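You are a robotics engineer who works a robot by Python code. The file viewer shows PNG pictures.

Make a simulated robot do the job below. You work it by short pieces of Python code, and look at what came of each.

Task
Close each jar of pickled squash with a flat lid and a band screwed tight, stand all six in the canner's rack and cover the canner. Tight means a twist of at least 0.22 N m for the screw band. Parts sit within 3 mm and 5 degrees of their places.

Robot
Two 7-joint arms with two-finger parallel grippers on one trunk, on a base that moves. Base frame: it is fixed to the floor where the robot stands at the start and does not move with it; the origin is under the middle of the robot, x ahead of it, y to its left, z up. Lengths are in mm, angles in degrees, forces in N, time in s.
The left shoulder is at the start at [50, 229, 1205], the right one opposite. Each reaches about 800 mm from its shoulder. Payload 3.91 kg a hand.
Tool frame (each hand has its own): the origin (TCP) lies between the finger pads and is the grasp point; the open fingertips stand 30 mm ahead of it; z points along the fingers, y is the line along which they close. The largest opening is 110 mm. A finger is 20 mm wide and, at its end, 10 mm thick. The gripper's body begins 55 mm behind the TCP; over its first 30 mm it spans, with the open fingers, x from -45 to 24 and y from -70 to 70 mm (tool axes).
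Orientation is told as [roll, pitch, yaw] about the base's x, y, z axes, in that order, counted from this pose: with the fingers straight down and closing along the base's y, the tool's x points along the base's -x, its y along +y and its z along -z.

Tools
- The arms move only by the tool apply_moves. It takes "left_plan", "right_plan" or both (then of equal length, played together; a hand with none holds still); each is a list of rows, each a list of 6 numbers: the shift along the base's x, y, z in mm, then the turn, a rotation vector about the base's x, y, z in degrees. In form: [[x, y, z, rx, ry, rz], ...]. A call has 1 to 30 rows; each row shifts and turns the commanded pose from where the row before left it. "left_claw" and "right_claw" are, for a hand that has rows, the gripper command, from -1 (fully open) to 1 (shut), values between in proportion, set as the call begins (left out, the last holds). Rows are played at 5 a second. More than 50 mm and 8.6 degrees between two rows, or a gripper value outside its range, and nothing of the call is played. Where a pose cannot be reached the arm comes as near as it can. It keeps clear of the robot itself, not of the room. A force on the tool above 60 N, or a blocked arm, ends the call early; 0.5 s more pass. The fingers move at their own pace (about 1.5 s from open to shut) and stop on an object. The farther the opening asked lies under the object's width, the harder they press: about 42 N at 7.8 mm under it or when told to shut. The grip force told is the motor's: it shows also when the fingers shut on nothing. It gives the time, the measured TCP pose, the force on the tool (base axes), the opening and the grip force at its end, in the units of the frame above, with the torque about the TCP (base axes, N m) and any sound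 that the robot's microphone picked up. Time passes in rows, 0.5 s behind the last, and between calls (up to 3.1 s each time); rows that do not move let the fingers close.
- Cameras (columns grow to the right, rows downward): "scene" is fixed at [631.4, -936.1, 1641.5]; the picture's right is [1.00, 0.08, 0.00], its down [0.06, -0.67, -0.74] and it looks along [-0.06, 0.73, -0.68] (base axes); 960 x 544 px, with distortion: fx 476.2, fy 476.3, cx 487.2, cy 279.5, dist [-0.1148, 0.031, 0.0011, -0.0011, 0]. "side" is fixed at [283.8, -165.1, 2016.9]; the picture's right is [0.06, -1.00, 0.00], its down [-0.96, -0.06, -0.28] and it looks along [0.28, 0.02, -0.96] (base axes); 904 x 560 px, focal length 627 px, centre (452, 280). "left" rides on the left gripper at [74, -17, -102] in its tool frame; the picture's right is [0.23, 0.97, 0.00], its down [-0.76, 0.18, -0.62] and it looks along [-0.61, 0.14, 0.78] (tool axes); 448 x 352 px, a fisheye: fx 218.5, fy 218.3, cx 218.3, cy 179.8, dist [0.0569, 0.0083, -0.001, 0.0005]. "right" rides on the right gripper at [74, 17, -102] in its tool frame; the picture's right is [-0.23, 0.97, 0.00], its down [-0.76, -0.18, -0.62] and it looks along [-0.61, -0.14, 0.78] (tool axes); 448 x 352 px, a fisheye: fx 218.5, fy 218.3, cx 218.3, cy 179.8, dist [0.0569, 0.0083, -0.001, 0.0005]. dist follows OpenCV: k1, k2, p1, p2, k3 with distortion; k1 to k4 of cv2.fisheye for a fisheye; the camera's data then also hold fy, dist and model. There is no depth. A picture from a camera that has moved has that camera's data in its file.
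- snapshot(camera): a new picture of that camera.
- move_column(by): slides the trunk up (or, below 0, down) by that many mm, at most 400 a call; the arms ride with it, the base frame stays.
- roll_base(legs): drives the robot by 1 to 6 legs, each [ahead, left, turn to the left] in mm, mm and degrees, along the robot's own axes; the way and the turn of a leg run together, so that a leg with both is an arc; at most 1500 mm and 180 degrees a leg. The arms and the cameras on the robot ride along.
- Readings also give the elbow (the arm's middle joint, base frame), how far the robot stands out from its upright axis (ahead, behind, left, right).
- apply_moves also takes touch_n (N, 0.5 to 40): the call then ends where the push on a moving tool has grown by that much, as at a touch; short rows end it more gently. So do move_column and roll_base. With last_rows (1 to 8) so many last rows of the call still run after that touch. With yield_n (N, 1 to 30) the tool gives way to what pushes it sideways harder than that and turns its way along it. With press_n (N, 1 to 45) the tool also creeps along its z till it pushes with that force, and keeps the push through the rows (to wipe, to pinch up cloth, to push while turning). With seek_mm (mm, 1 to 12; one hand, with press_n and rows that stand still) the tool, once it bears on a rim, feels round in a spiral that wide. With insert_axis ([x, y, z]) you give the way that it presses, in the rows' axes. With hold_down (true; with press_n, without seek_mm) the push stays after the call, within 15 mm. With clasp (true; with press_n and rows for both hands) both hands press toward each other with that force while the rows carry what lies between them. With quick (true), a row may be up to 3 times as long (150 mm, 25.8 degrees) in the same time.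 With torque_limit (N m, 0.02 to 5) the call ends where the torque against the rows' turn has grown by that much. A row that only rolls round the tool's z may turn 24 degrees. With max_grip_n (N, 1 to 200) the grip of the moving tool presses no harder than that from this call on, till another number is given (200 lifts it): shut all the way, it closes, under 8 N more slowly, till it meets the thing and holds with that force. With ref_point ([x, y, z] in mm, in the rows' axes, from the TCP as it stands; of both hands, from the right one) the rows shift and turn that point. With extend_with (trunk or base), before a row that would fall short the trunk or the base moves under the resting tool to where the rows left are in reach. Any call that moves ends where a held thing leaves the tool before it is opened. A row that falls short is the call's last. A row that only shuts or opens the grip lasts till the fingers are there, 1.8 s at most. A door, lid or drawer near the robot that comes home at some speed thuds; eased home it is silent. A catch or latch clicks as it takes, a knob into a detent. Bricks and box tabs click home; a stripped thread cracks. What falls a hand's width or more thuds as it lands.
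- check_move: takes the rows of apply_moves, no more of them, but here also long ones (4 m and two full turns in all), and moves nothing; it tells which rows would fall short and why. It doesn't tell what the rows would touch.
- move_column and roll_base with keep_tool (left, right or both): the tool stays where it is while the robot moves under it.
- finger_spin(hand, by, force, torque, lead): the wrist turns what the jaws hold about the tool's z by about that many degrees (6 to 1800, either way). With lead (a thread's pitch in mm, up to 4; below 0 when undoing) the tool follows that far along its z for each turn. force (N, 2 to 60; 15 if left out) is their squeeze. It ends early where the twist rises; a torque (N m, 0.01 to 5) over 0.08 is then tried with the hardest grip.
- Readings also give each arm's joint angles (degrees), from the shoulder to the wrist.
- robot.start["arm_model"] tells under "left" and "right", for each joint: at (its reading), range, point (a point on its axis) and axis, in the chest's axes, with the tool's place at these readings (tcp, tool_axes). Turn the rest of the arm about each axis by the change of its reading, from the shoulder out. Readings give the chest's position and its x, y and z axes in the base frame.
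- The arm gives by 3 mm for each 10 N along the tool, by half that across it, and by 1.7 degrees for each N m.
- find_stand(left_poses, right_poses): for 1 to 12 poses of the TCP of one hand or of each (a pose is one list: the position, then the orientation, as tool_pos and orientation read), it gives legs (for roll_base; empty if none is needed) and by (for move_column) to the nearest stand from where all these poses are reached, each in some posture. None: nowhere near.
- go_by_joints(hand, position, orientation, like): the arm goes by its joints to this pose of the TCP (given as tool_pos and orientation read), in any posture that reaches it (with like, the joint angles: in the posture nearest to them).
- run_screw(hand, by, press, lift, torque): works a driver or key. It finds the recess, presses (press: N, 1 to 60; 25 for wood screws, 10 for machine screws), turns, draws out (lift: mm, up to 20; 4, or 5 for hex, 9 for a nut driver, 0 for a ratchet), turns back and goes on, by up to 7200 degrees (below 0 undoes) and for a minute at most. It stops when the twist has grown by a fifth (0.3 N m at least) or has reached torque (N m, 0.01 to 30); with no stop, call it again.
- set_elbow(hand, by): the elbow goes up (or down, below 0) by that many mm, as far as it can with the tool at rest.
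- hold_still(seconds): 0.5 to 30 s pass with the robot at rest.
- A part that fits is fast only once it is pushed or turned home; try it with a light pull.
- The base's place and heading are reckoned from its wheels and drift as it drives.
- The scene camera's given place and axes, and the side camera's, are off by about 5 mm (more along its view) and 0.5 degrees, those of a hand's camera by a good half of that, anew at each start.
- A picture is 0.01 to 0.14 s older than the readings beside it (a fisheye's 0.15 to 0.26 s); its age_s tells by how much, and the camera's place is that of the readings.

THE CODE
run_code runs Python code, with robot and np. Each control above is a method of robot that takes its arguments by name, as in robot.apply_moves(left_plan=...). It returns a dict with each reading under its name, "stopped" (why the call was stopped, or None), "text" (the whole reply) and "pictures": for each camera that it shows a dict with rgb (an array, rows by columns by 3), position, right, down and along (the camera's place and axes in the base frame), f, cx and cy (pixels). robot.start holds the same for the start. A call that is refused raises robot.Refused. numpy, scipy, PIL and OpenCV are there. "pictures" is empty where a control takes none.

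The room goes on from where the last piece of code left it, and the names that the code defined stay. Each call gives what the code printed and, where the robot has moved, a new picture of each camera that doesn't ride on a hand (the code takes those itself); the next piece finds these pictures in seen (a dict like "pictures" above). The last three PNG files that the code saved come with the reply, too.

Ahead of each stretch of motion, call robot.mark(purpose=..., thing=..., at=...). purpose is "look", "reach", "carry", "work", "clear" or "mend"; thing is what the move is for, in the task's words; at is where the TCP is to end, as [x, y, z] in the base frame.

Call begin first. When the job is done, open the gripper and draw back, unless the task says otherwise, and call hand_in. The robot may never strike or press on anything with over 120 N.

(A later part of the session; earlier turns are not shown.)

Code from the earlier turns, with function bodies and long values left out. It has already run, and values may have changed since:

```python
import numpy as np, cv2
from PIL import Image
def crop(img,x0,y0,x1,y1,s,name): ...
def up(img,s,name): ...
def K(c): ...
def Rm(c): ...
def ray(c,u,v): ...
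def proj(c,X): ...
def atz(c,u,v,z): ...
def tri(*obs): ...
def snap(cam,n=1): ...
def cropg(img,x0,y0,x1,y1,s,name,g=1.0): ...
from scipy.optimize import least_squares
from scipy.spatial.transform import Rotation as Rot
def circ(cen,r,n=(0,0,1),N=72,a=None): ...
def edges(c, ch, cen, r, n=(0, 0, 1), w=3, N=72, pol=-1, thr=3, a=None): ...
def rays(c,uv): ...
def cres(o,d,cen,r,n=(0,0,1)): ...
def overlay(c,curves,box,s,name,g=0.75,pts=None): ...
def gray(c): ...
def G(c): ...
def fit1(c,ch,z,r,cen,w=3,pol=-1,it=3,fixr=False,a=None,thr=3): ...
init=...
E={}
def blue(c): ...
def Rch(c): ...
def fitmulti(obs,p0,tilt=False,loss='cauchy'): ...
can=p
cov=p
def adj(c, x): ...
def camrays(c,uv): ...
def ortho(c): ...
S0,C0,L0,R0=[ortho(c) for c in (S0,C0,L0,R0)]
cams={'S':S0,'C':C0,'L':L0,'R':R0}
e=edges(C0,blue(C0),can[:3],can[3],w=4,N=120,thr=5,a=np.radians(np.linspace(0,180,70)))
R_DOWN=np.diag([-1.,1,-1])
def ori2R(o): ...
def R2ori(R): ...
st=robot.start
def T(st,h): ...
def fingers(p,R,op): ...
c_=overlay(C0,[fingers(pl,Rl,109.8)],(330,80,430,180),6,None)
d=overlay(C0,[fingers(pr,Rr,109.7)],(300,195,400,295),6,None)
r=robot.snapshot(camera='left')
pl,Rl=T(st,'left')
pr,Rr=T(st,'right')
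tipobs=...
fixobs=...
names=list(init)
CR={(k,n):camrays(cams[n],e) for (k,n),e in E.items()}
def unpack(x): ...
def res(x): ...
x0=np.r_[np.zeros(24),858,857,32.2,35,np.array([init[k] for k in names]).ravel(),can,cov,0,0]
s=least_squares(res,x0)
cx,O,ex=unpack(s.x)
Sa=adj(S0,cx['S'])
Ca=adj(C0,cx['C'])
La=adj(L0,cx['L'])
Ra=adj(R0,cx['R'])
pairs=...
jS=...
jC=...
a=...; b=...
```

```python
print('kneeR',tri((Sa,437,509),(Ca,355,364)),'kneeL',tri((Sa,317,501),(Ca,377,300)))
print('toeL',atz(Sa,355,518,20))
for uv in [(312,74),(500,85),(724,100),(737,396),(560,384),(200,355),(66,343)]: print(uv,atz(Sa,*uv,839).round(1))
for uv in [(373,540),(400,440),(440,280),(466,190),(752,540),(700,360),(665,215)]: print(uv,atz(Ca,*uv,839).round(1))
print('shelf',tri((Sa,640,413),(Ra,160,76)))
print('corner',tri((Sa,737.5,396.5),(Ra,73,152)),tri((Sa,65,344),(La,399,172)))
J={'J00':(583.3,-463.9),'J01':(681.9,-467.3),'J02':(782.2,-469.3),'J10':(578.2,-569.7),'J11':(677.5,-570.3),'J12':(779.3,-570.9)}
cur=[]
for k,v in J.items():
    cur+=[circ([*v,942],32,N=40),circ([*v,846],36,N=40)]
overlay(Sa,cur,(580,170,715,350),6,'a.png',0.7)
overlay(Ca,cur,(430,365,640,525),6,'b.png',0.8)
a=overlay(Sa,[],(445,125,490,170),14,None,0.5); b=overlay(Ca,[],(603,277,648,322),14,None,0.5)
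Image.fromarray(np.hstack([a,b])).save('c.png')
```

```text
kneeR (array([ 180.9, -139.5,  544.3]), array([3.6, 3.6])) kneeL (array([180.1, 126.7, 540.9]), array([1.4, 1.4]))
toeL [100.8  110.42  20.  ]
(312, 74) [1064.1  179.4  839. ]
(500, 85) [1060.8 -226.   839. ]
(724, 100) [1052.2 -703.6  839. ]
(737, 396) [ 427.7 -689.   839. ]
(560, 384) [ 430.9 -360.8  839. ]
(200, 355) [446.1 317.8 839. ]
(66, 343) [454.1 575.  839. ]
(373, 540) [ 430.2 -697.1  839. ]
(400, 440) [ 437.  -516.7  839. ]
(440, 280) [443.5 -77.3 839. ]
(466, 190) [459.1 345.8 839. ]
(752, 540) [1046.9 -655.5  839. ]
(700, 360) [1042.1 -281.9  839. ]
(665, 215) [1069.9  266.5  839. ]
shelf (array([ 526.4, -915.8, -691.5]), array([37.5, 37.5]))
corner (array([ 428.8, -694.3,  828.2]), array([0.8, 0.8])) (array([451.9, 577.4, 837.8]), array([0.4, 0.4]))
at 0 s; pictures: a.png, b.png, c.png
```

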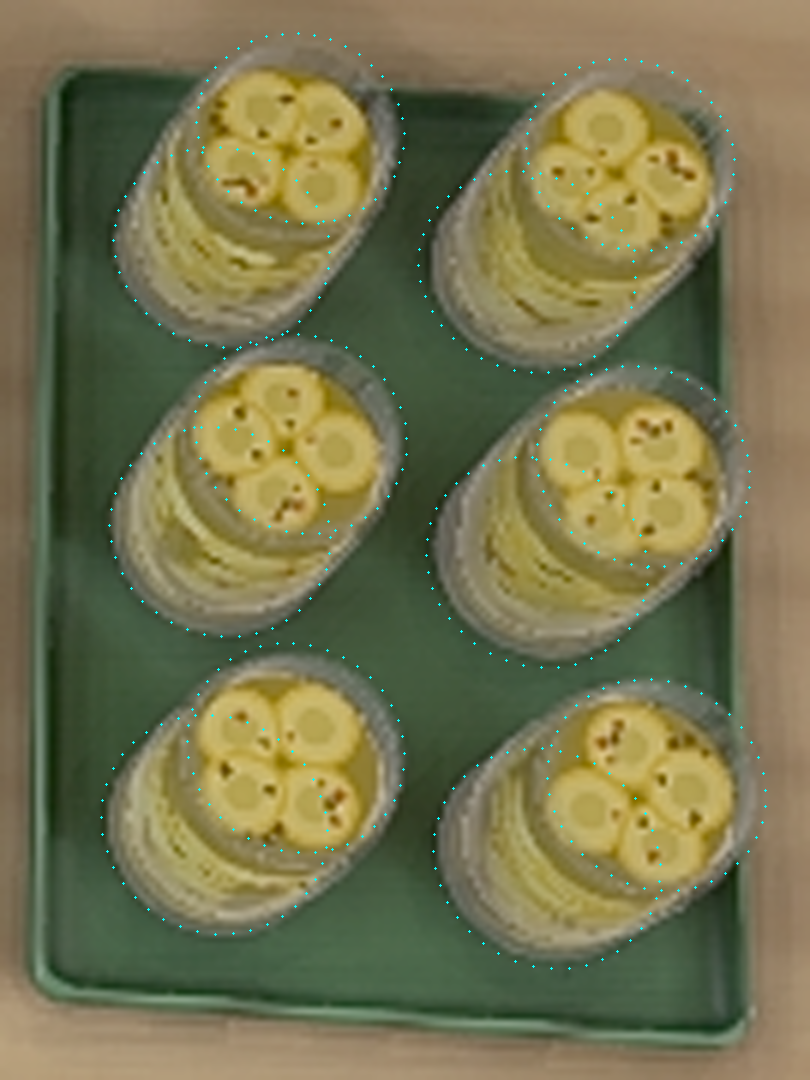

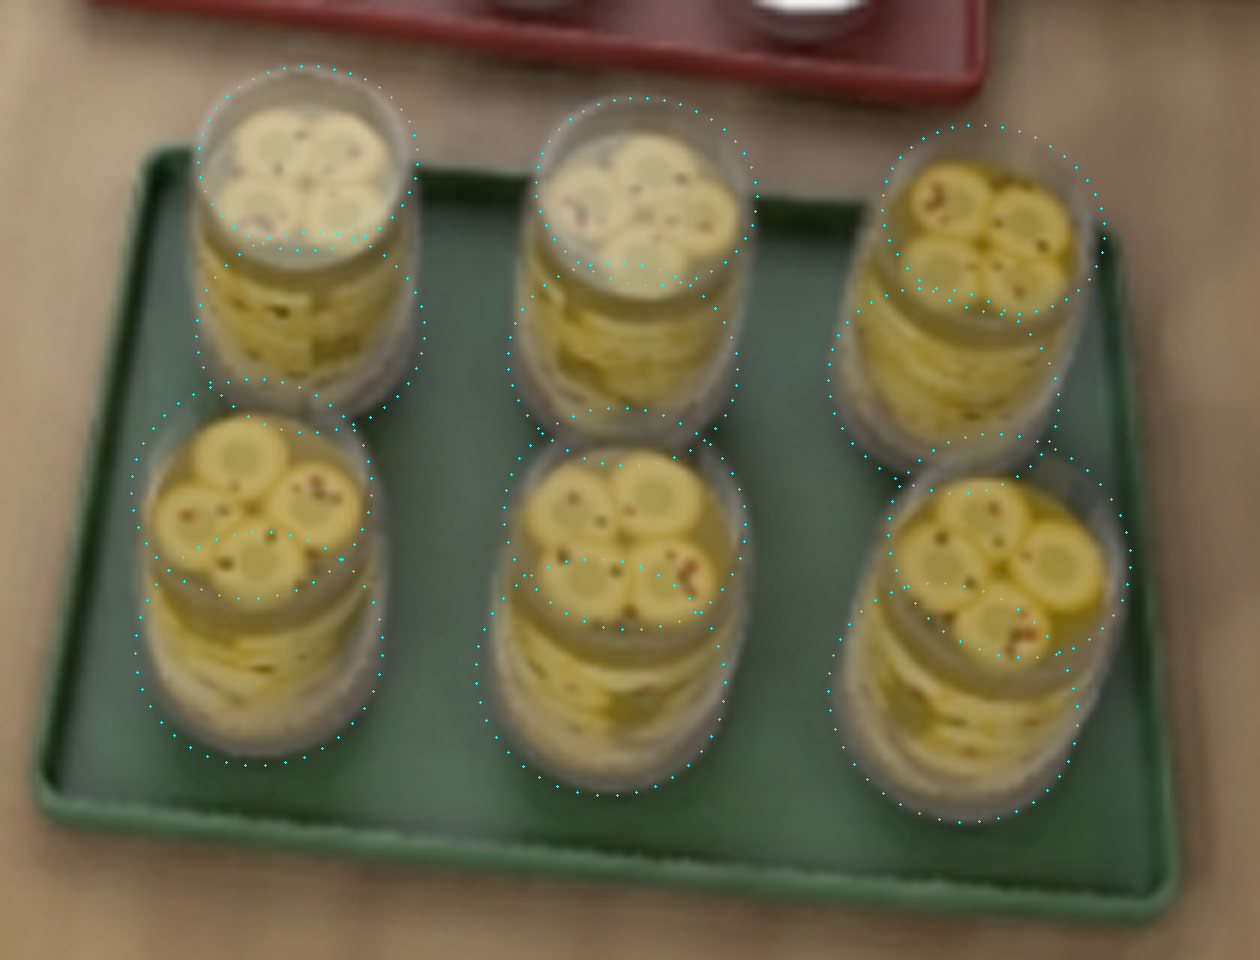

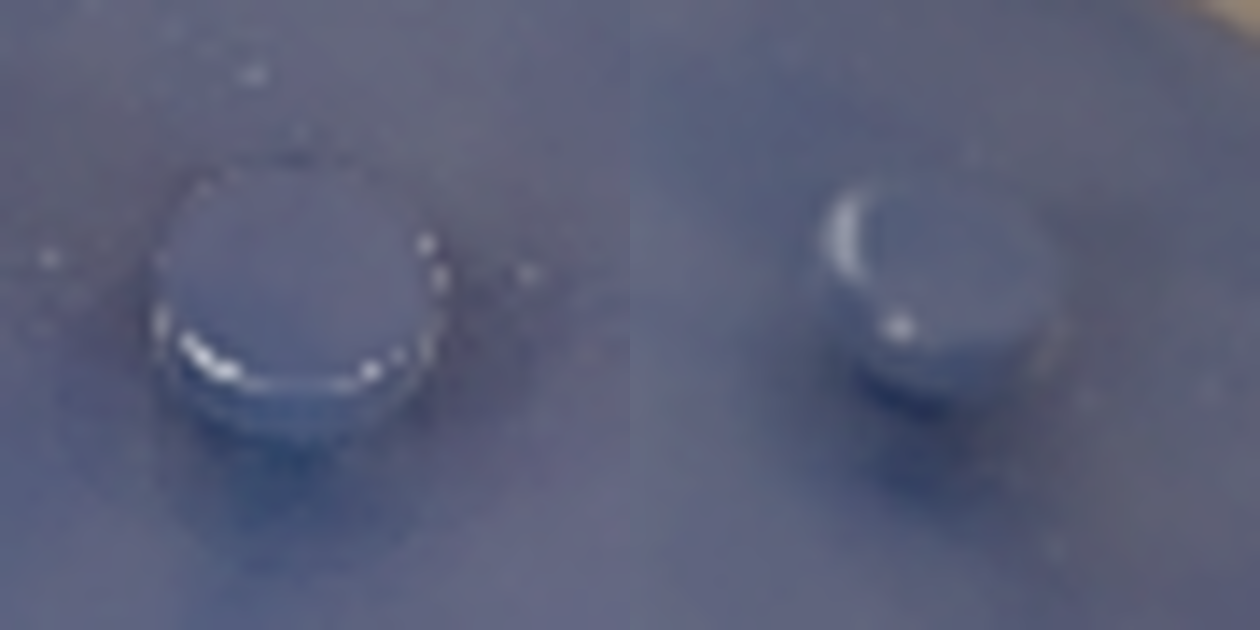

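```python
AM=robot.start['arm_model']
def fk(h,q):
    m=AM[h]; R=np.eye(3); t=np.zeros(3); pts=[];axs=[]
    for i in range(7):
        p=R@np.array(m['point'][i])+t; a=R@np.array(m['axis'][i]); a/=np.linalg.norm(a); pts.append(p); axs.append(a)
        Ri=Rot.from_rotvec(a*np.radians(q[i]-m['at'][i])).as_matrix()
        R=Ri@R; t=Ri@(t-p)+p
    return R@np.array(m['tcp'])+t, R@np.array(m['tool_axes']).T, np.array(pts)
def ik(h,p,R,q0,chest,hd=0,wq=0.02,j7free=False):
    Rc=Rot.from_euler('z',hd,degrees=True).as_matrix(); p=Rc.T@(np.array(p)-chest); R=Rc.T@R
    rg=np.array(AM[h]['range']); mid=rg.mean(1); half=(rg[:,1]-rg[:,0])/2
    def f(q):
        a,b,_=fk(h,q)
        er=Rot.from_matrix(b@R.T).as_rotvec()*200 if not j7free else (b[:,2]-R[:,2])*200
        return np.r_[a-p,er,wq*30*((q-mid)/half)**5]
    s=least_squares(f,np.clip(q0,rg[:,0]+.1,rg[:,1]-.1),bounds=(rg[:,0],rg[:,1]),max_nfev=60)
    q=s.x; pts=fk(h,q)[2]@Rc.T+chest
    return q,np.linalg.norm(s.fun[:6]),np.minimum(q-rg[:,0],rg[:,1]-q),pts
def Rz(a): return Rot.from_euler('z',a,degrees=True).as_matrix()
def Ry(a): return Rot.from_euler('y',a,degrees=True).as_matrix()
def Rdown(yaw): return Rz(yaw)@R_DOWN
def Rside(yaw,th):
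    z=np.array([np.cos(np.radians(th)),0,-np.sin(np.radians(th))]); x=np.array([np.sin(np.radians(th)),0,np.cos(np.radians(th))])
    return Rz(yaw)@np.c_[x,np.cross(z,x),z]
qL=np.array(AM['left']['at']); qR=np.array(AM['right']['at'])
keys={'W':((583,-464,958),Rdown(0)),'Wup':((583,-464,1010),Rdown(0)),'B12':((741,-300,876),Rdown(0)),'L02':((758,-46,886),Rdown(0)),'L00':((571,-33,886),Rdown(0)),
'far':((692,317,965),Rdown(0)),'farup':((692,317,1125),Rdown(0)),'l90':((616,361,1125),Rdown(0)),'knob':((900,-135,915),Rz(-10)@Ry(-25)@R_DOWN)}
for b in [(200,-290,0),(190,-270,-10),(180,-250,-15),(175,-240,-20),(170,-220,-25)]:
    ch=np.array([b[0],b[1],1203.6]); print(b,'knee',round(b[0]+181*np.cos(np.radians(b[2]))-165*np.sin(np.radians(b[2]))))
    for k,(p,R) in keys.items():
        q,e,m,pts=ik('left',p,R,np.array([70,20,-60,60,-60,80,0.]),ch,b[2],j7free=True)
        print('  ',k,q.round(0),round(e,1),'minmargin',m[:6].min().round(0),'elbow',pts[3].round(0))
cropg(R0['rgb'],0,0,150,300,4,'a.png',0.5); cropg(S0['rgb'],700,200,904,560,3,'b.png',0.5)
```

```text
(200, -290, 0) knee 381
   W [ 85. -16. -95.  69. -93.  85.  68.] 0.0 minmargin 7.0 elbow [ 540. -168. 1175.]
   Wup [ 94. -16. -95.  70. -84.  86.  68.] 0.0 minmargin 7.0 elbow [ 541. -167. 1221.]
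   B12 [ 77.   1. -96.  53. -97.  78. -56.] 0.0 minmargin 24.0 elbow [ 552.  -76. 1133.]
   L02 [ 78.  36. -95.  69. -95.  76.  38.] 0.0 minmargin 39.0 elbow [ 508.  104. 1149.]
   L00 [  71.   62.  -93.  118. -108.   77.   50.] 0.0 minmargin 26.0 elbow [ 402.  204. 1151.]
   far [ 85.  61. -94.  42. -86.  83.  -7.] 0.0 minmargin 32.0 elbow [ 417.  201. 1189.]
   farup [ 112.   57. -110.   36.  -82.   99.  -39.] 0.0 minmargin 16.0 elbow [ 425.  188. 1267.]
   l90 [ 120.   72. -111.   50.  -88.  101.   22.] 0.0 minmargin 14.0 elbow [ 354.  227. 1255.]
   knob [  79.   14.  -90.   41. -103.   56.   40.] 0.0 minmargin 37.0 elbow [ 550.   -5. 1143.]
(190, -270, -10) knee 397
   W [ 88.  -8. -98.  73. -90.  82.  59.] 0.0 minmargin 15.0 elbow [ 568. -167. 1188.]
   Wup [ 96.  -8. -98.  74. -82.  83.  58.] 0.0 minmargin 15.0 elbow [ 567. -166. 1233.]
   B12 [ 78.  13. -97.  63. -96.  76. -42.] 0.0 minmargin 36.0 elbow [ 583.  -55. 1138.]
   L02 [ 77.  49. -93.  79. -96.  76.  38.] 0.0 minmargin 39.0 elbow [ 526.  129. 1153.]
   L00 [  64.   73.  -88.  125. -109.   76.   54.] 0.0 minmargin 19.0 elbow [ 425.  217. 1157.]
   far [ 81.  79. -88.  56. -87.  83.  37.] 0.0 minmargin 32.0 elbow [ 407.  230. 1192.]
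   farup [ 122.   75. -111.   52.  -90.  103.   23.] 0.0 minmargin 12.0 elbow [ 414.  223. 1249.]
   l90 [ 115.   89.  -92.   61. -101.  110.   22.] 0.0 minmargin 5.0 elbow [ 357.  247. 1214.]
   knob [  79.   30.  -91.   55. -107.   56.   43.] 0.0 minmargin 53.0 elbow [ 572.   35. 1148.]
(180, -250, -15) knee 398
   W [ 88.  -5. -98.  71. -89.  82.  56.] 0.0 minmargin 18.0 elbow [ 572. -167. 1191.]
   Wup [ 96.  -5. -99.  73. -81.  83.  56.] 0.0 minmargin 18.0 elbow [ 571. -166. 1235.]
   B12 [ 78.  17. -96.  64. -96.  76. -36.] 0.0 minmargin 39.0 elbow [ 591.  -50. 1139.]
   L02 [ 76.  54. -92.  82. -97.  75.  39.] 0.0 minmargin 40.0 elbow [ 535.  140. 1154.]
   L00 [  61.   77.  -85.  126. -110.   75.   56.] 0.0 minmargin 18.0 elbow [ 441.  225. 1161.]
   far [ 70.  87. -79.  62. -87.  82.  41.] 0.0 minmargin 33.0 elbow [ 402.  247. 1195.]
   farup [ 124.   83. -107.   58.  -96.  107.   24.] 0.0 minmargin 8.0 elbow [ 414.  241. 1230.]
   l90 [ 52. 101. -40.  67. -88. 104. -64.] 0.0 minmargin 11.0 elbow [ 341.  262. 1244.]
   knob [  78.   35.  -92.   59. -108.   57.   43.] 0.0 minmargin 55.0 elbow [ 580.   48. 1150.]
(175, -240, -20) knee 402
   W [  89.   -0. -100.   74.  -88.   81.   51.] 0.0 minmargin 23.0 elbow [ 584. -167. 1196.]
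   Wup [  97.   -0. -101.   75.  -80.   82.   50.] 0.0 minmargin 23.0 elbow [ 583. -166. 1239.]
   B12 [ 78.  23. -96.  68. -96.  76.  39.] 0.0 minmargin 39.0 elbow [ 605.  -43. 1141.]
   L02 [ 74.  61. -90.  85. -97.  75.  39.] 0.0 minmargin 40.0 elbow [ 542.  147. 1156.]
   L00 [  53.   82.  -79.  129. -111.   73.   58.] 0.0 minmargin 15.0 elbow [ 452.  227. 1170.]
   far [ 44.  95. -60.  66. -80.  77.  44.] 0.0 minmargin 38.0 elbow [ 406.  250. 1218.]
   farup [  51.   92.  -30.   62. -100.  110.  -74.] 0.0 minmargin 5.0 elbow [ 417.  246. 1217.]
   l90 [ 55. 110. -52.  70. -81.  99.  52.] 0.0 minmargin 16.0 elbow [ 337.  260. 1267.]
   knob [  78.   42.  -91.   64. -109.   57.   44.] 0.0 minmargin 55.0 elbow [ 590.   59. 1153.]
(170, -220, -25) knee 404
   W [  90.    3. -100.   74.  -88.   80.   48.] 0.0 minmargin 26.0 elbow [ 592. -168. 1198.]
   Wup [  97.    3. -101.   75.  -80.   82.   46.] 0.0 minmargin 26.0 elbow [ 591. -166. 1240.]
   B12 [ 78.  27. -96.  70. -96.  76.  39.] 0.0 minmargin 39.0 elbow [ 617.  -37. 1142.]
   L02 [ 72.  66. -89.  89. -97.  75.  39.] 0.0 minmargin 40.0 elbow [ 553.  158. 1159.]
   L00 [  45.   86.  -73.  131. -111.   71.   60.] 0.0 minmargin 13.0 elbow [ 472.  232. 1179.]
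   far [ 48. 103. -72.  71. -74.  72.  33.] 0.0 minmargin 43.0 elbow [ 410.  258. 1243.]
   farup [ 49. 105. -43.  68. -83. 100. -60.] 0.0 minmargin 15.0 elbow [ 402.  258. 1260.]
   l90 [ 47. 122. -59.  74. -68.  89.  38.] 0.0 minmargin 25.0 elbow [ 334.  257. 1312.]
   knob [  77.   48.  -91.   68. -111.   57.   44.] 0.0 minmargin 53.0 elbow [ 600.   72. 1155.]
at 0 s; pictures: a.png, b.png
```

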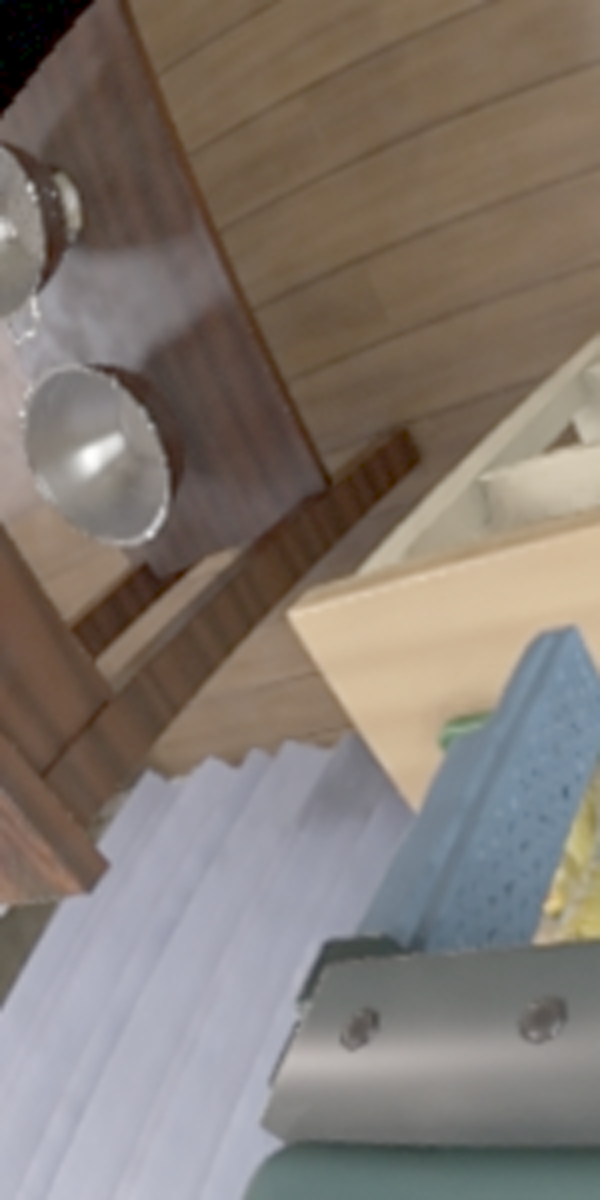

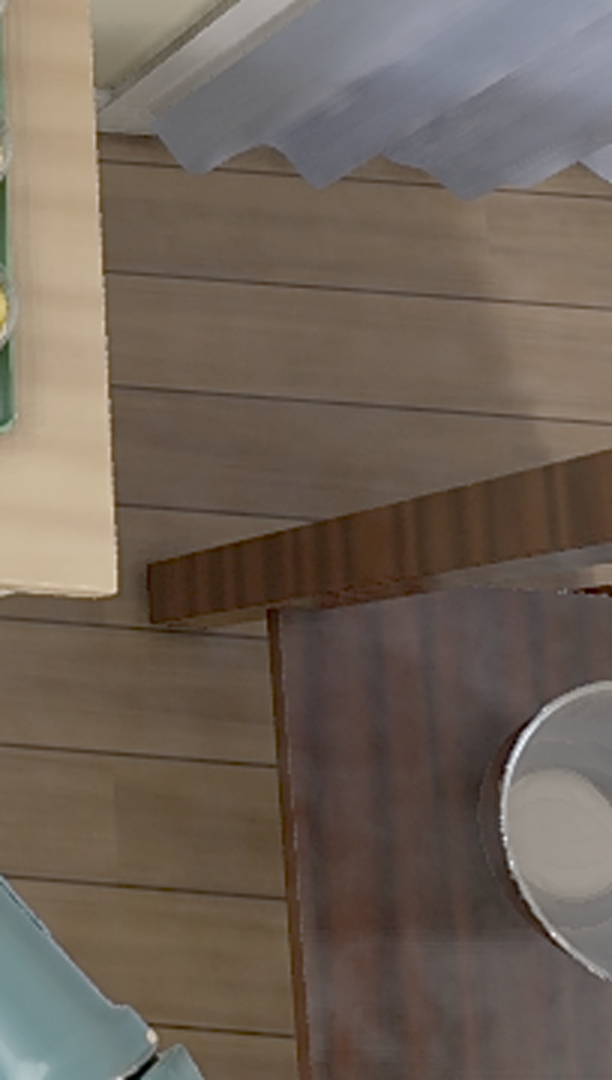

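```python
ch=np.array([195,-270,1203.6]); hd=-10
rng=np.random.default_rng(0)
def side_pose(j,yaw=0,th=12,back=15,z=895):
    R=Rside(yaw,th); return np.array([j[0],j[1],z])-R[:,2]*back,R
for k,j in [('J00',J['J00']),('pre10',(500,-570)),('J12',J['J12'])]:
  for yaw in (0,):
    p,R=side_pose(j,yaw); sols=[]
    rg=np.array(AM['right']['range'])
    for i in range(14):
        q,e,m,pts=ik('right',p,R,rng.uniform(rg[:,0],rg[:,1]),ch,hd)
        if e<1 and not any(np.abs(q-s).max()<15 for s in sols):
            sols.append(q); print(k,yaw,q.round(0),m.min().round(0),'elbow',pts[3].round(0),'wrist',pts[5].round(0))
print(R2ori(Rside(0,12)))
for yaw in (0,90,-90,180):
    q,e,m,pts=ik('left',(583,-464,958),Rdown(yaw),np.array([88,-8,-98,73,-90,82,0.]),ch,hd); print(yaw,q.round(0),round(e,1))
for k in ('L00','B10','B12'):
    q,e,m,pts=ik('left',(*O[k][0][:2],880),Rdown(0),np.array([88,-8,-98,73,-90,82,0.]),ch,hd); print(k,q.round(0),round(e,1))
q,e,m,pts=ik('left',(616,273,1000),Rdown(0),np.array([88,-8,-98,73,-90,82,0.]),ch,hd); print(q.round(0),round(e,1))
```

```text
J00 0 [ -21.   17.  -26.  124.  -42.  -29. -131.] 20.0 elbow [ 103. -572.  918.] wrist [ 383. -464.  938.]
J00 0 [-30. -13.  -7. 124.  18. -20. 146.] 10.0 elbow [  87. -411.  932.] wrist [ 383. -464.  938.]
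J00 0 [ -30.  -17.   -5.  124. -153.   22.  -45.] 6.0 elbow [  91. -391.  938.] wrist [ 383. -464.  938.]
J00 0 [ 12.  45. -67. 124. -51. -60. -92.] 20.0 elbow [ 225. -717.  978.] wrist [ 383. -464.  938.]
J00 0 [-15.  26. -34. 124. 132.  36.  62.] 20.0 elbow [ 126. -619.  926.] wrist [ 383. -464.  938.]
pre10 0 [-42.  -1.  11. 131.  64. -22. 121.] 13.0 elbow [  16. -470.  959.] wrist [ 299. -570.  938.]
pre10 0 [-40.  47. -15. 131. -67. -28. -83.] 13.0 elbow [  45. -703. 1026.] wrist [ 299. -570.  938.]
pre10 0 [ 18.  73. -86. 131. 114.  63. 117.] 13.0 elbow [ 188. -797. 1101.] wrist [ 299. -570.  938.]
pre10 0 [-26.  64. -35. 131. 111.  46. 108.] 13.0 elbow [ 107. -764. 1063.] wrist [ 299. -570.  938.]
pre10 0 [ -42.    2.   10.  131. -118.   19.  -55.] 13.0 elbow [  12. -485.  961.] wrist [ 299. -570.  938.]
pre10 0 [-42.  38.  -9. 131. 118.  20.  86.] 13.0 elbow [  22. -663. 1008.] wrist [ 299. -570.  938.]
J12 0 [  12.   -7.    7.   89. -150.   28.  -39.] 14.0 elbow [ 292. -484.  906.] wrist [ 579. -571.  938.]
J12 0 [ 12.  -7.   8.  89.  31. -28. 141.] 16.0 elbow [ 293. -484.  906.] wrist [ 579. -571.  938.]
J12 0 [ 31.  38. -54.  89. 148.  29.  84.] 16.0 elbow [ 314. -703.  992.] wrist [ 579. -571.  938.]
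J12 0 [ 48.  43. -79.  89. 144.  37. 106.] 20.0 elbow [ 347. -730. 1045.] wrist [ 579. -571.  938.]
J12 0 [ 61.  43. -99.  89. 144.  43. 118.] 20.0 elbow [ 375. -735. 1085.] wrist [ 579. -571.  938.]
J12 0 [ 50.  43. -83.  89. -36. -38. -72.] 55.0 elbow [ 352. -732. 1052.] wrist [ 579. -571.  938.]
[  0.  78. 180.]
0 [ 88.  -8. -98.  74. -90.  82. -88.] 0.0
90 [ 88.  -8. -98.  74. -90.  82.   2.] 0.0
-90 [  90.   -7. -101.   78.  -90.   79. -172.] 14.2
180 [ 88.  -8. -99.  74. -89.  81.  92.] 0.0
L00 [  64.   74.  -90.  125. -111.   74. -116.] 0.0
B10 [  78.   24. -103.  110. -106.   77.  -80.] 0.0
B12 [  79.   14.  -97.   65.  -96.   76. -118.] 0.0
[  69.   99.  -75.   92.  -90.   84. -172.] 18.7
at 0 s; pictures: none, as the robot has not moved
```

```python
line=lambda a,b,n=40: np.linspace(a,b,n)
cur=[line((1060,0,838),(1060-0.019*600,-600,838)),circ([912,-138,858],143.8,(0.06,0,1),N=120)]
overlay(Sa,cur,(380,20,760,230),3.5,'a.png',0.55)
overlay(Ca,cur,(560,200,800,480),4,'b.png',0.55)
for uv in [(733,243.5),(750,245)]: print(atz(Sa,*uv,0))
```

```text
[ 1045.68 -1083.3      0.  ]
[ 1043.61 -1140.72     0.  ]
at 0 s; pictures: a.png, b.png
```

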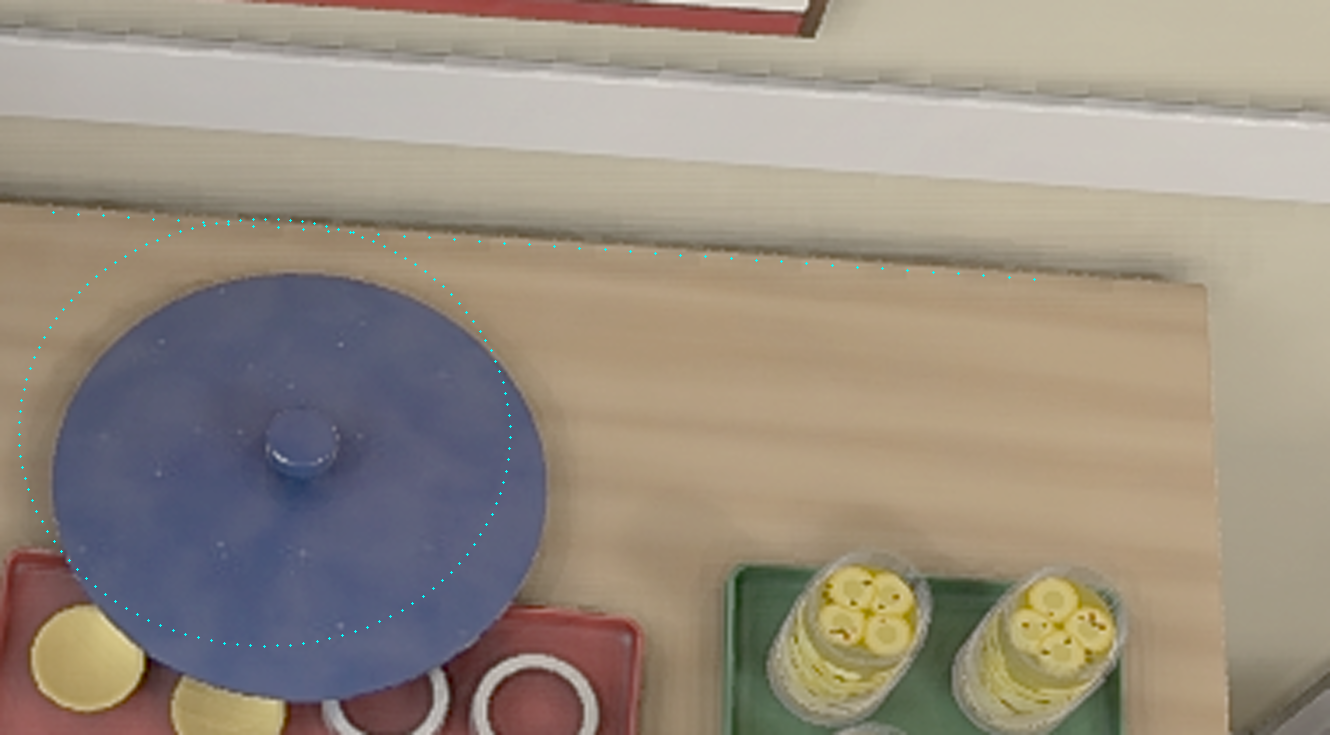

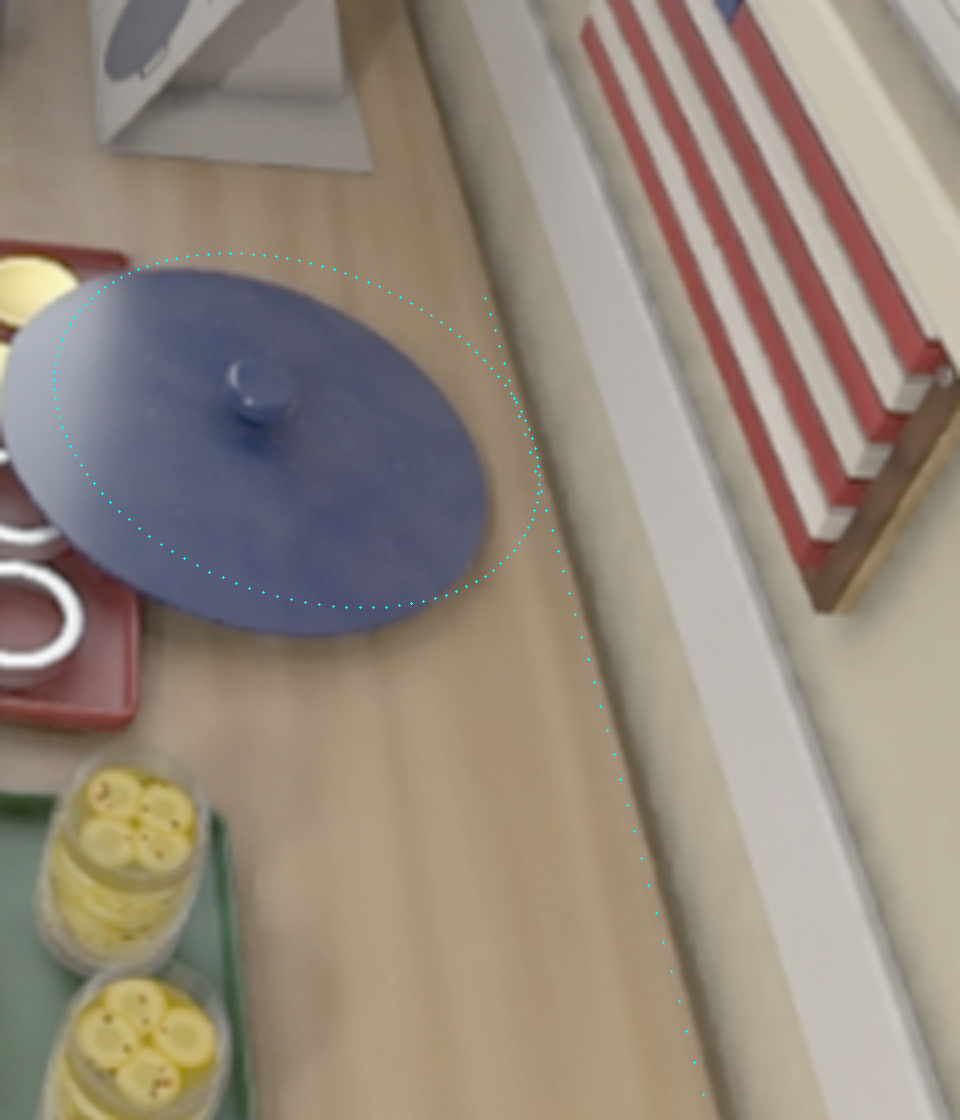

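```python
base=np.array([195,-270,0.]); hd=-10
ch0=np.array(st['chest position']); 
pW=np.array([470,-464,935.]); RW=Rside(0,12)
p0=Rz(-hd)@(pW-base)+np.array([ch0[0],ch0[1],0]); R0_=Rz(-hd)@RW
print(p0,R2ori(R0_))
q,e,m,pts=ik('right',p0,R0_,np.array([12,45,-67,124,-51,-60,-92.]),ch0,0); print(q,e,m,pts[3],pts[5])
for yaw in (0,10,20):
  for nm,j in (('pre',(480,-464)),('J00',J['J00']),('pre10',(500,-570)),('J10',J['J10']),('J02',J['J02']),('J12',J['J12'])):
    p,R=side_pose(j,yaw); q1,e,m,pts=ik('right',p,R,np.array([12,45,-67,124,-51,-60,-92.]),ch,hd); print(yaw,nm,q1.round(0),round(e,1),pts[3].round(0))
for t in np.linspace(0,1,11):
    a,b,pts=fk('right',qR+(q-qR)*t); print((a+ch0).round(0),b[:,2].round(2),(pts[3]+ch0).round(0))
```

```text
[ 304.81 -142.7   935.  ] [   0.   78. -170.]
[ -4.67  52.64 -66.77 140.11 -63.67 -65.68 -93.99] 0.004078593259944021 [ 61.33  75.64  80.23   3.89 100.33  49.32  78.01] [  41.63 -463.67 1000.91] [ 121.79 -175.02  974.46]
0 pre [ -6.  52. -68. 133. -69. -64. -87.] 0.0 [ 151. -729.  996.]
0 J00 [ 10.  44. -65. 124. -51. -58. -93.] 0.0 [ 217. -713.  973.]
0 pre10 [ -3.  71. -63. 131. -67. -57. -66.] 0.0 [ 157. -789. 1088.]
0 J10 [  6.  63. -57. 124. -54. -48. -76.] 0.0 [ 186. -773. 1049.]
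0 J02 [ 33.  26. -59.  89. -34. -41. -99.] 0.0 [ 344. -651.  968.]
0 J12 [ 35.  40. -61.  89. -34. -31. -89.] 0.0 [ 322. -712. 1005.]
10 pre [ -2.  59. -70. 134. -70. -54. -81.] 0.0 [ 160. -758. 1030.]
10 J00 [ 14.  51. -67. 124. -51. -47. -88.] 0.0 [ 221. -742. 1004.]
10 pre10 [  0.  77. -65. 129. -76. -47. -55.] 0.0 [ 161. -800. 1118.]
10 J10 [  7.  68. -57. 121. -62. -35. -65.] 0.0 [ 182. -785. 1073.]
10 J02 [ 36.  31. -62.  89. -31. -29. -98.] 0.0 [ 343. -677.  986.]
10 J12 [ 36.  43. -60.  86. -38. -17. -85.] 0.0 [ 317. -725. 1016.]
20 pre [ -1.  66. -68. 133. -74. -42. -73.] 0.0 [ 162. -776. 1058.]
20 J00 [ 16.  57. -67. 123. -54. -34. -82.] 0.0 [ 219. -759. 1027.]
20 pre10 [  3.  81. -66. 125. -90. -39. -40.] 0.0 [ 163. -805. 1139.]
20 J10 [  4.  70. -50. 117. -80. -22. -47.] 0.0 [ 175. -789. 1084.]
20 J02 [ 42.  36. -70.  86. -37. -17. -86.] 0.0 [ 353. -701. 1015.]
20 J12 [ 34.  42. -54.  82. -62.   0. -65.] 0.0 [ 312. -723. 1011.]
[ 360. -318. 1125.] [ 0.  0. -1.] [ 113. -476. 1380.]
[ 369. -310. 1081.] [ 0.09  0.23 -0.97] [ 103. -499. 1346.]
[ 376. -294. 1043.] [ 0.2   0.42 -0.89] [  93. -517. 1309.]
[ 381. -275. 1012.] [ 0.32  0.57 -0.76] [  83. -530. 1270.]
[ 382. -253.  989.] [ 0.45  0.65 -0.61] [  74. -537. 1230.]
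[ 381. -231.  972.] [ 0.58  0.68 -0.46] [  66. -538. 1188.]
[ 376. -211.  960.] [ 0.7   0.64 -0.32] [  59. -534. 1147.]
[ 366. -192.  951.] [ 0.8   0.55 -0.22] [  53. -524. 1107.]
[ 351. -174.  944.] [ 0.89  0.43 -0.16] [  48. -508. 1069.]
[ 331. -158.  939.] [ 0.94  0.3  -0.16] [  44. -488. 1033.]
[ 305. -143.  935.] [ 0.96  0.17 -0.21] [  42. -464. 1001.]
at 0 s; pictures: none, as the robot has not moved
```

```python
pW=np.array([500,-464,985.])
p0=Rz(-hd)@(pW-base)+np.array([ch0[0],ch0[1],0])
q,e,m,pts=ik('right',p0,R0_,np.array([12,50,-67,124,-51,-60,-92.]),ch0,0); print(p0,q,e)
robot.mark(purpose='reach',thing='jar of pickled squash',at=[float(v) for v in p0])
r=robot.go_by_joints(hand='right',position=[float(v) for v in p0],orientation=[float(v) for v in R2ori(R0_)],like=[float(v) for v in q])
print(r['text'])
```

```text
[ 334.35 -137.49  985.  ] [ -13.66   41.92  -46.64  144.    -52.34  -56.28 -112.44] 10.509311413056054
Traceback (most recent call last):
  File "code14", line 6, in <module>
    r=robot.go_by_joints(hand='right',position=[float(v) for v in p0],orientation=[float(v) for v in R2ori(R0_)],like=[float(v) for v in q])
Refused: it found no way there; nothing moved
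at 0 s; pictures: scene, side
```

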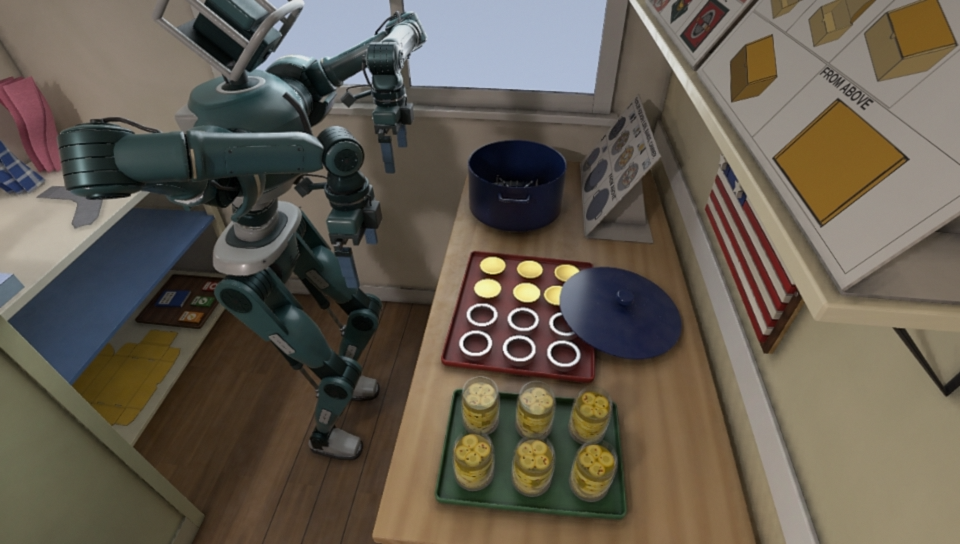

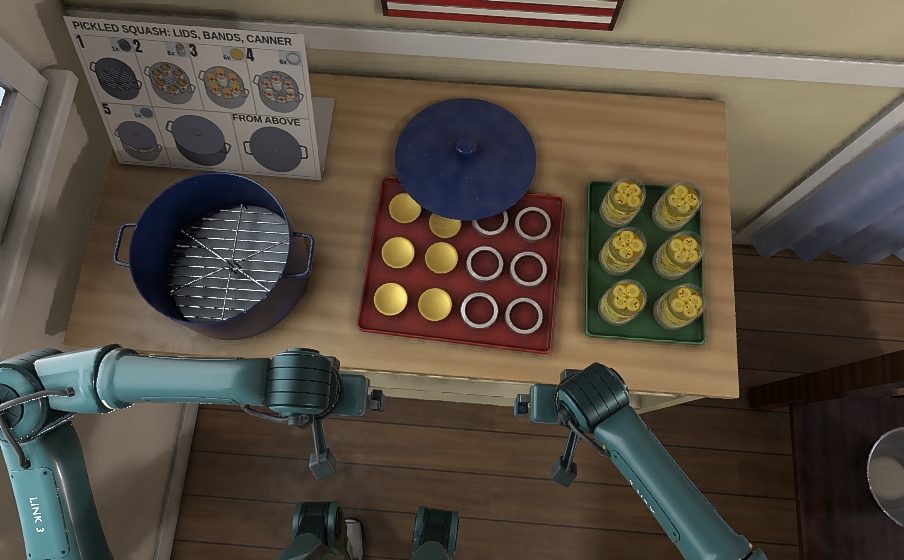

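```python
keys={'W':((583,-464,958),Rdown(0)),'Wup':((583,-464,1030),Rdown(0)),'B12':((741,-300,876),Rdown(0)),'L02':((758,-46,886),Rdown(0)),'L00':((571,-33,886),Rdown(0)),
'farup':((692,317,1125),Rdown(0)),'l90':((616,361,1125),Rdown(0)),'nearup':((540,229,1125),Rdown(0)),'knob':((908,-136,912),Rz(-10)@Ry(-25)@R_DOWN)}
for b in [(165,-255,-15,0),(165,-255,-15,40),(155,-245,-20,0),(155,-245,-20,40)]:
    ch=np.array([b[0],b[1],1203.6+b[3]]); print(b)
    for k,(p,R) in keys.items():
        q,e,m,pts=ik('left',p,R,np.array([80,40,-90,80,-90,80,0.]),ch,b[2],j7free=True)
        print('  ',k,q.round(0),round(e,1),'minmargin',m[:6].min().round(0),'elbow',pts[3].round(0))
    for nm,j,z in (('hover',(525,-464),975),('pre',(515,-464),895),('J00',J['J00'],895),('pre10',(515,-570),895),('J12',J['J12'],895)):
        p,R=side_pose(j,0,z=z); q1,e,m,pts=ik('right',p,R,np.array([12,45,-67,124,-51,-60,-92.]),ch,b[2]); print('   R',nm,q1.round(0),round(e,1),pts[3].round(0),(Rz(-b[2])@(pts[5]-ch)).round(0))
```

```text
(165, -255, -15, 0)
   W [ 88.  -4. -98.  70. -89.  82.  55.] 0.0 minmargin 19.0 elbow [ 558. -168. 1192.]
   Wup [  99.   -4. -100.   71.  -78.   83.   55.] 0.0 minmargin 19.0 elbow [ 555. -166. 1250.]
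   B12 [ 78.  16. -96.  59. -95.  76. -39.] 0.0 minmargin 39.0 elbow [ 576.  -59. 1139.]
   L02 [ 76.  52. -92.  77. -96.  75.  38.] 0.0 minmargin 40.0 elbow [ 525.  127. 1153.]
   L00 [  62.   76.  -85.  123. -109.   75.   53.] 0.0 minmargin 21.0 elbow [ 429.  218. 1161.]
   farup [ 124.   79. -110.   52.  -94.  105.   24.] 0.0 minmargin 10.0 elbow [ 415.  227. 1241.]
   l90 [ 63.  94. -43.  62. -98. 109. -30.] 0.0 minmargin 6.0 elbow [ 352.  253. 1221.]
   nearup [ 58. 119. -52. 106. -73.  94.  45.] 0.0 minmargin 21.0 elbow [ 242.  251. 1286.]
   knob [  78.   31.  -90.   48. -105.   56.   42.] 0.0 minmargin 46.0 elbow [ 571.   19. 1146.]
   R hover [  18.   49.  -67.  139.  -38.  -64. -104.] 0.0 [ 170. -721.  998.] [ 208. -161. -186.]
   R pre [  8.  46. -67. 126. -54. -55. -93.] 0.0 [ 138. -704.  980.] [ 198. -163. -266.]
   R J00 [ 21.  41. -69. 117. -45. -53. -94.] 0.0 [ 196. -697.  976.] [ 264. -145. -266.]
   R pre10 [  6.  64. -58. 124. -57. -44. -74.] 0.0 [ 110. -757. 1053.] [ 226. -266. -266.]
   R J12 [ 42.  30. -63.  75. -33. -23. -91.] 0.0 [ 304. -674. 1005.] [ 481. -198. -266.]
(165, -255, -15, 40)
   W [ 82.  -5. -98.  68. -95.  81.  56.] 0.0 minmargin 18.0 elbow [ 555. -169. 1199.]
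   Wup [ 93.  -4. -99.  71. -84.  82.  55.] 0.0 minmargin 19.0 elbow [ 559. -167. 1258.]
   B12 [ 73.  14. -94.  54. -99.  74. -40.] 0.0 minmargin 37.0 elbow [ 569.  -69. 1153.]
   L02 [ 70.  50. -90.  73. -98.  72.  39.] 0.0 minmargin 43.0 elbow [ 525.  119. 1171.]
   L00 [  55.   73.  -85.  119. -113.   71.   51.] 0.0 minmargin 25.0 elbow [ 434.  212. 1184.]
   farup [ 113.   82. -103.   55.  -93.  100.   24.] 0.0 minmargin 15.0 elbow [ 408.  232. 1264.]
   l90 [ 63.  97. -54.  64. -91. 100. -61.] 0.0 minmargin 15.0 elbow [ 339.  256. 1264.]
   nearup [ 66. 117. -63. 108. -79.  92.  31.] 0.0 minmargin 23.0 elbow [ 241.  257. 1301.]
   knob [  74.   28.  -90.   42. -105.   51.  -40.] 0.0 minmargin 40.0 elbow [ 569.    5. 1166.]
   R hover [ 15.  48. -68. 132. -45. -60. -98.] 0.0 [ 160. -715. 1031.] [ 208. -161. -226.]
   R pre [  6.  44. -67. 118. -61. -52. -86.] 0.0 [ 132. -692. 1010.] [ 198. -163. -306.]
   R J00 [ 17.  38. -68. 110. -52. -49. -88.] 0.0 [ 186. -682. 1002.] [ 264. -145. -306.]
   R pre10 [  7.  60. -63. 117. -65. -44. -67.] 0.0 [ 116. -748. 1076.] [ 226. -266. -306.]
   R J12 [ 37.  25. -56.  67. -47. -18. -84.] 0.0 [ 300. -648. 1020.] [ 481. -198. -306.]
(155, -245, -20, 0)
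   W [  89.    1. -100.   71.  -88.   81.   50.] 0.0 minmargin 24.0 elbow [ 566. -168. 1196.]
   Wup [ 100.    1. -101.   72.  -77.   83.   49.] 0.0 minmargin 24.0 elbow [ 563. -166. 1254.]
   B12 [ 78.  22. -95.  62. -95.  76.  37.] 0.0 minmargin 39.0 elbow [ 584.  -54. 1140.]
   L02 [ 74.  58. -91.  80. -96.  75.  38.] 0.0 minmargin 40.0 elbow [ 529.  132. 1155.]
   L00 [  55.   81.  -80.  125. -109.   73.   55.] 0.0 minmargin 19.0 elbow [ 437.  219. 1169.]
   farup [ 123.   86. -102.   54. -101.  109.   24.] 0.0 minmargin 6.0 elbow [ 419.  230. 1223.]
   l90 [ 64. 103. -51.  63. -91. 105. -50.] 0.0 minmargin 10.0 elbow [ 345.  255. 1238.]
   nearup [ 58. 126. -56. 107. -71.  91.  25.] 0.0 minmargin 21.0 elbow [ 240.  245. 1301.]
   knob [  78.   37.  -90.   52. -106.   56.   30.] 0.0 minmargin 50.0 elbow [ 576.   28. 1148.]
   R hover [  23.   45.  -67.  134.  -33.  -59. -107.] 0.0 [ 146. -705.  993.] [ 234. -148. -186.]
   R pre [ 17.  44. -71. 123. -49. -52. -93.] 0.0 [ 124. -693.  980.] [ 225. -151. -266.]
   R J00 [ 27.  37. -73. 113. -41. -49. -94.] 0.0 [ 180. -682.  977.] [ 289. -128. -266.]
   R pre10 [ 14.  59. -62. 120. -52. -38. -79.] 0.0 [  85. -737. 1037.] [ 261. -251. -266.]
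   R J12 [ 45.  21. -62.  65. -32. -17. -95.] 0.0 [ 294. -642. 1003.] [ 510. -161. -266.]
(155, -245, -20, 40)
   W [ 83.   0. -99.  69. -93.  79.  51.] 0.0 minmargin 23.0 elbow [ 563. -169. 1204.]
   Wup [  94.    1. -100.   72.  -83.   81.   50.] 0.0 minmargin 24.0 elbow [ 566. -167. 1262.]
   B12 [ 73.  20. -94.  57. -99.  73.  40.] 0.0 minmargin 42.0 elbow [ 578.  -64. 1155.]
   L02 [ 68.  56. -88.  76. -98.  71.  39.] 0.0 minmargin 44.0 elbow [ 530.  124. 1174.]
   L00 [  49.   78.  -81.  121. -113.   69.   52.] 0.0 minmargin 23.0 elbow [ 443.  213. 1193.]
   farup [103.  89. -87.  57. -98. 103.  22.] 0.0 minmargin 12.0 elbow [ 410.  235. 1250.]
   l90 [ 68. 104. -62.  66. -88.  98. -11.] 0.0 minmargin 17.0 elbow [ 337.  257. 1274.]
   nearup [ 68. 123. -67. 109. -77.  90.  33.] 0.0 minmargin 24.0 elbow [ 241.  254. 1309.]
   knob [  74.   35.  -90.   46. -105.   51.   42.] 0.0 minmargin 44.0 elbow [ 575.   15. 1168.]
   R hover [ 22.  45. -71. 128. -40. -56. -99.] 0.0 [ 141. -702. 1030.] [ 234. -148. -226.]
   R pre [ 11.  41. -68. 115. -57. -47. -88.] 0.0 [ 110. -675. 1004.] [ 225. -151. -306.]
   R J00 [ 23.  35. -71. 106. -49. -45. -89.] 0.0 [ 170. -667. 1002.] [ 289. -128. -306.]
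   R pre10 [ 12.  55. -62. 112. -61. -36. -71.] 0.0 [  86. -724. 1059.] [ 261. -251. -306.]
   R J12 [ 41.  16. -55.  57. -54. -11. -80.] 0.0 [ 294. -614. 1023.] [ 510. -161. -306.]
at 0 s; pictures: none, as the robot has not moved
```

```python
base=np.array([160,-250,0.]); hd=-18
pW=np.array([505,-464,985.])
p0=Rz(-hd)@(pW-base)+np.array([ch0[0],ch0[1],0]); R0_=Rz(-hd)@RW
q,e,m,pts=ik('right',p0,R0_,np.array([23,48,-70,130,-40,-60,-100.]),ch0,0); print(p0,q,e)
for t in np.linspace(0,1,6):
    a,b,pts=fk('right',qR+(q-qR)*t); print((a+ch0).round(0),b[:,2].round(2),(pts[3]+ch0).round(0))
fl=lambda a:[float(v) for v in a]
if e<1:
    robot.mark(purpose='reach',thing='jar of pickled squash',at=fl(p0))
    try:
        r=robot.go_by_joints(hand='right',position=fl(p0),orientation=fl(R2ori(R0_)),like=fl(q))
        print(r['text'])
    except robot.Refused as ex_: print(ex_)
```

```text
[394.54 -96.32 985.  ] [  27.33   48.49  -73.61  137.96  -34.78  -64.65 -102.11] 0.002674934122951929
[ 360. -318. 1125.] [ 0.  0. -1.] [ 113. -476. 1380.]
[ 384. -287. 1076.] [ 0.25  0.49 -0.84] [  80. -519. 1309.]
[ 414. -247. 1056.] [ 0.54  0.7  -0.47] [  68. -538. 1225.]
[ 435. -208. 1041.] [ 0.76  0.63 -0.15] [  79. -531. 1139.]
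[ 432. -159. 1016.] [ 0.9   0.43 -0.07] [ 111. -500. 1065.]
[395. -96. 985.] [ 0.93  0.3  -0.21] [ 156. -448. 1011.]
it found no way there; nothing moved
at 0 s; pictures: scene, side
```

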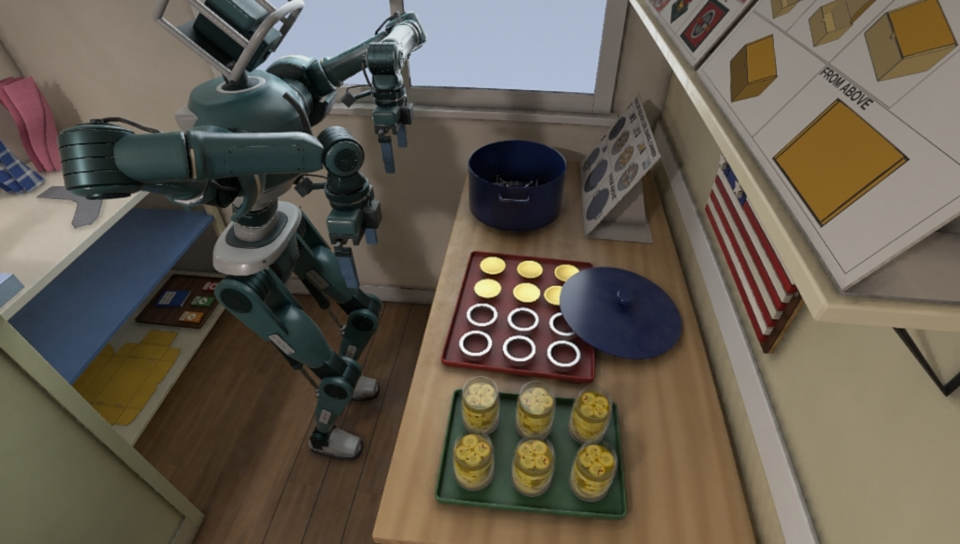

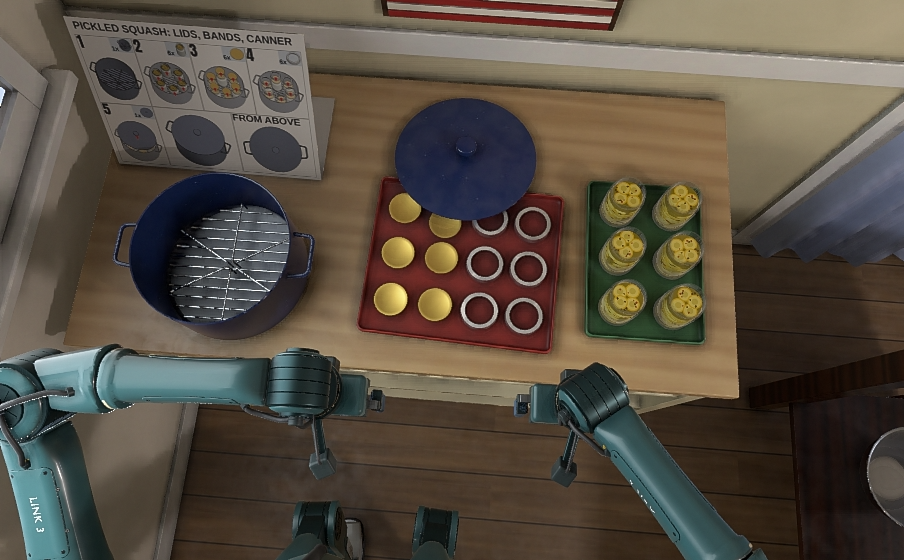

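```python
def rows_from(poses):
    out=[]
    for (p0_,Ra_),(p1,Rb) in zip(poses[:-1],poses[1:]):
        out.append(fl(np.r_[p1-p0_,np.degrees(Rot.from_matrix(Rb@Ra_.T).as_rotvec())]))
    return out
poses=[T(st,'right')]
for t in np.linspace(0,1,25)[1:]:
    a,b,pts=fk('right',qR+(q-qR)*t); poses.append((a+ch0,b))
rows=rows_from(poses); print(np.abs(np.array(rows)).max(0))
r=robot.check_move(right_plan=rows); print(r['text']); print({k:v for k,v in r.items() if k!='text'})
for p in [p0,p0+[40,0,-90],p0+[0,-100,0],p0+[-30,-100,-90]]:
    r=robot.find_stand(right_poses=[fl(np.r_[p,R2ori(R0_)])]); print(p,r['text'])
```

```text
[10.94 13.54 13.74  6.81  3.33  4.78]
every row is in reach
{'stopped': None, 'every row is in reach': '', 'pictures': {}}
[394.54 -96.32 985.  ] legs: []
by: 0.0
[434.54 -96.32 895.  ] legs: []
by: 0.0
[ 394.54 -196.32  985.  ] legs: []
by: 0.0
[ 364.54 -196.32  895.  ] legs: []
by: 0.0
at 0 s; pictures: scene, side
```

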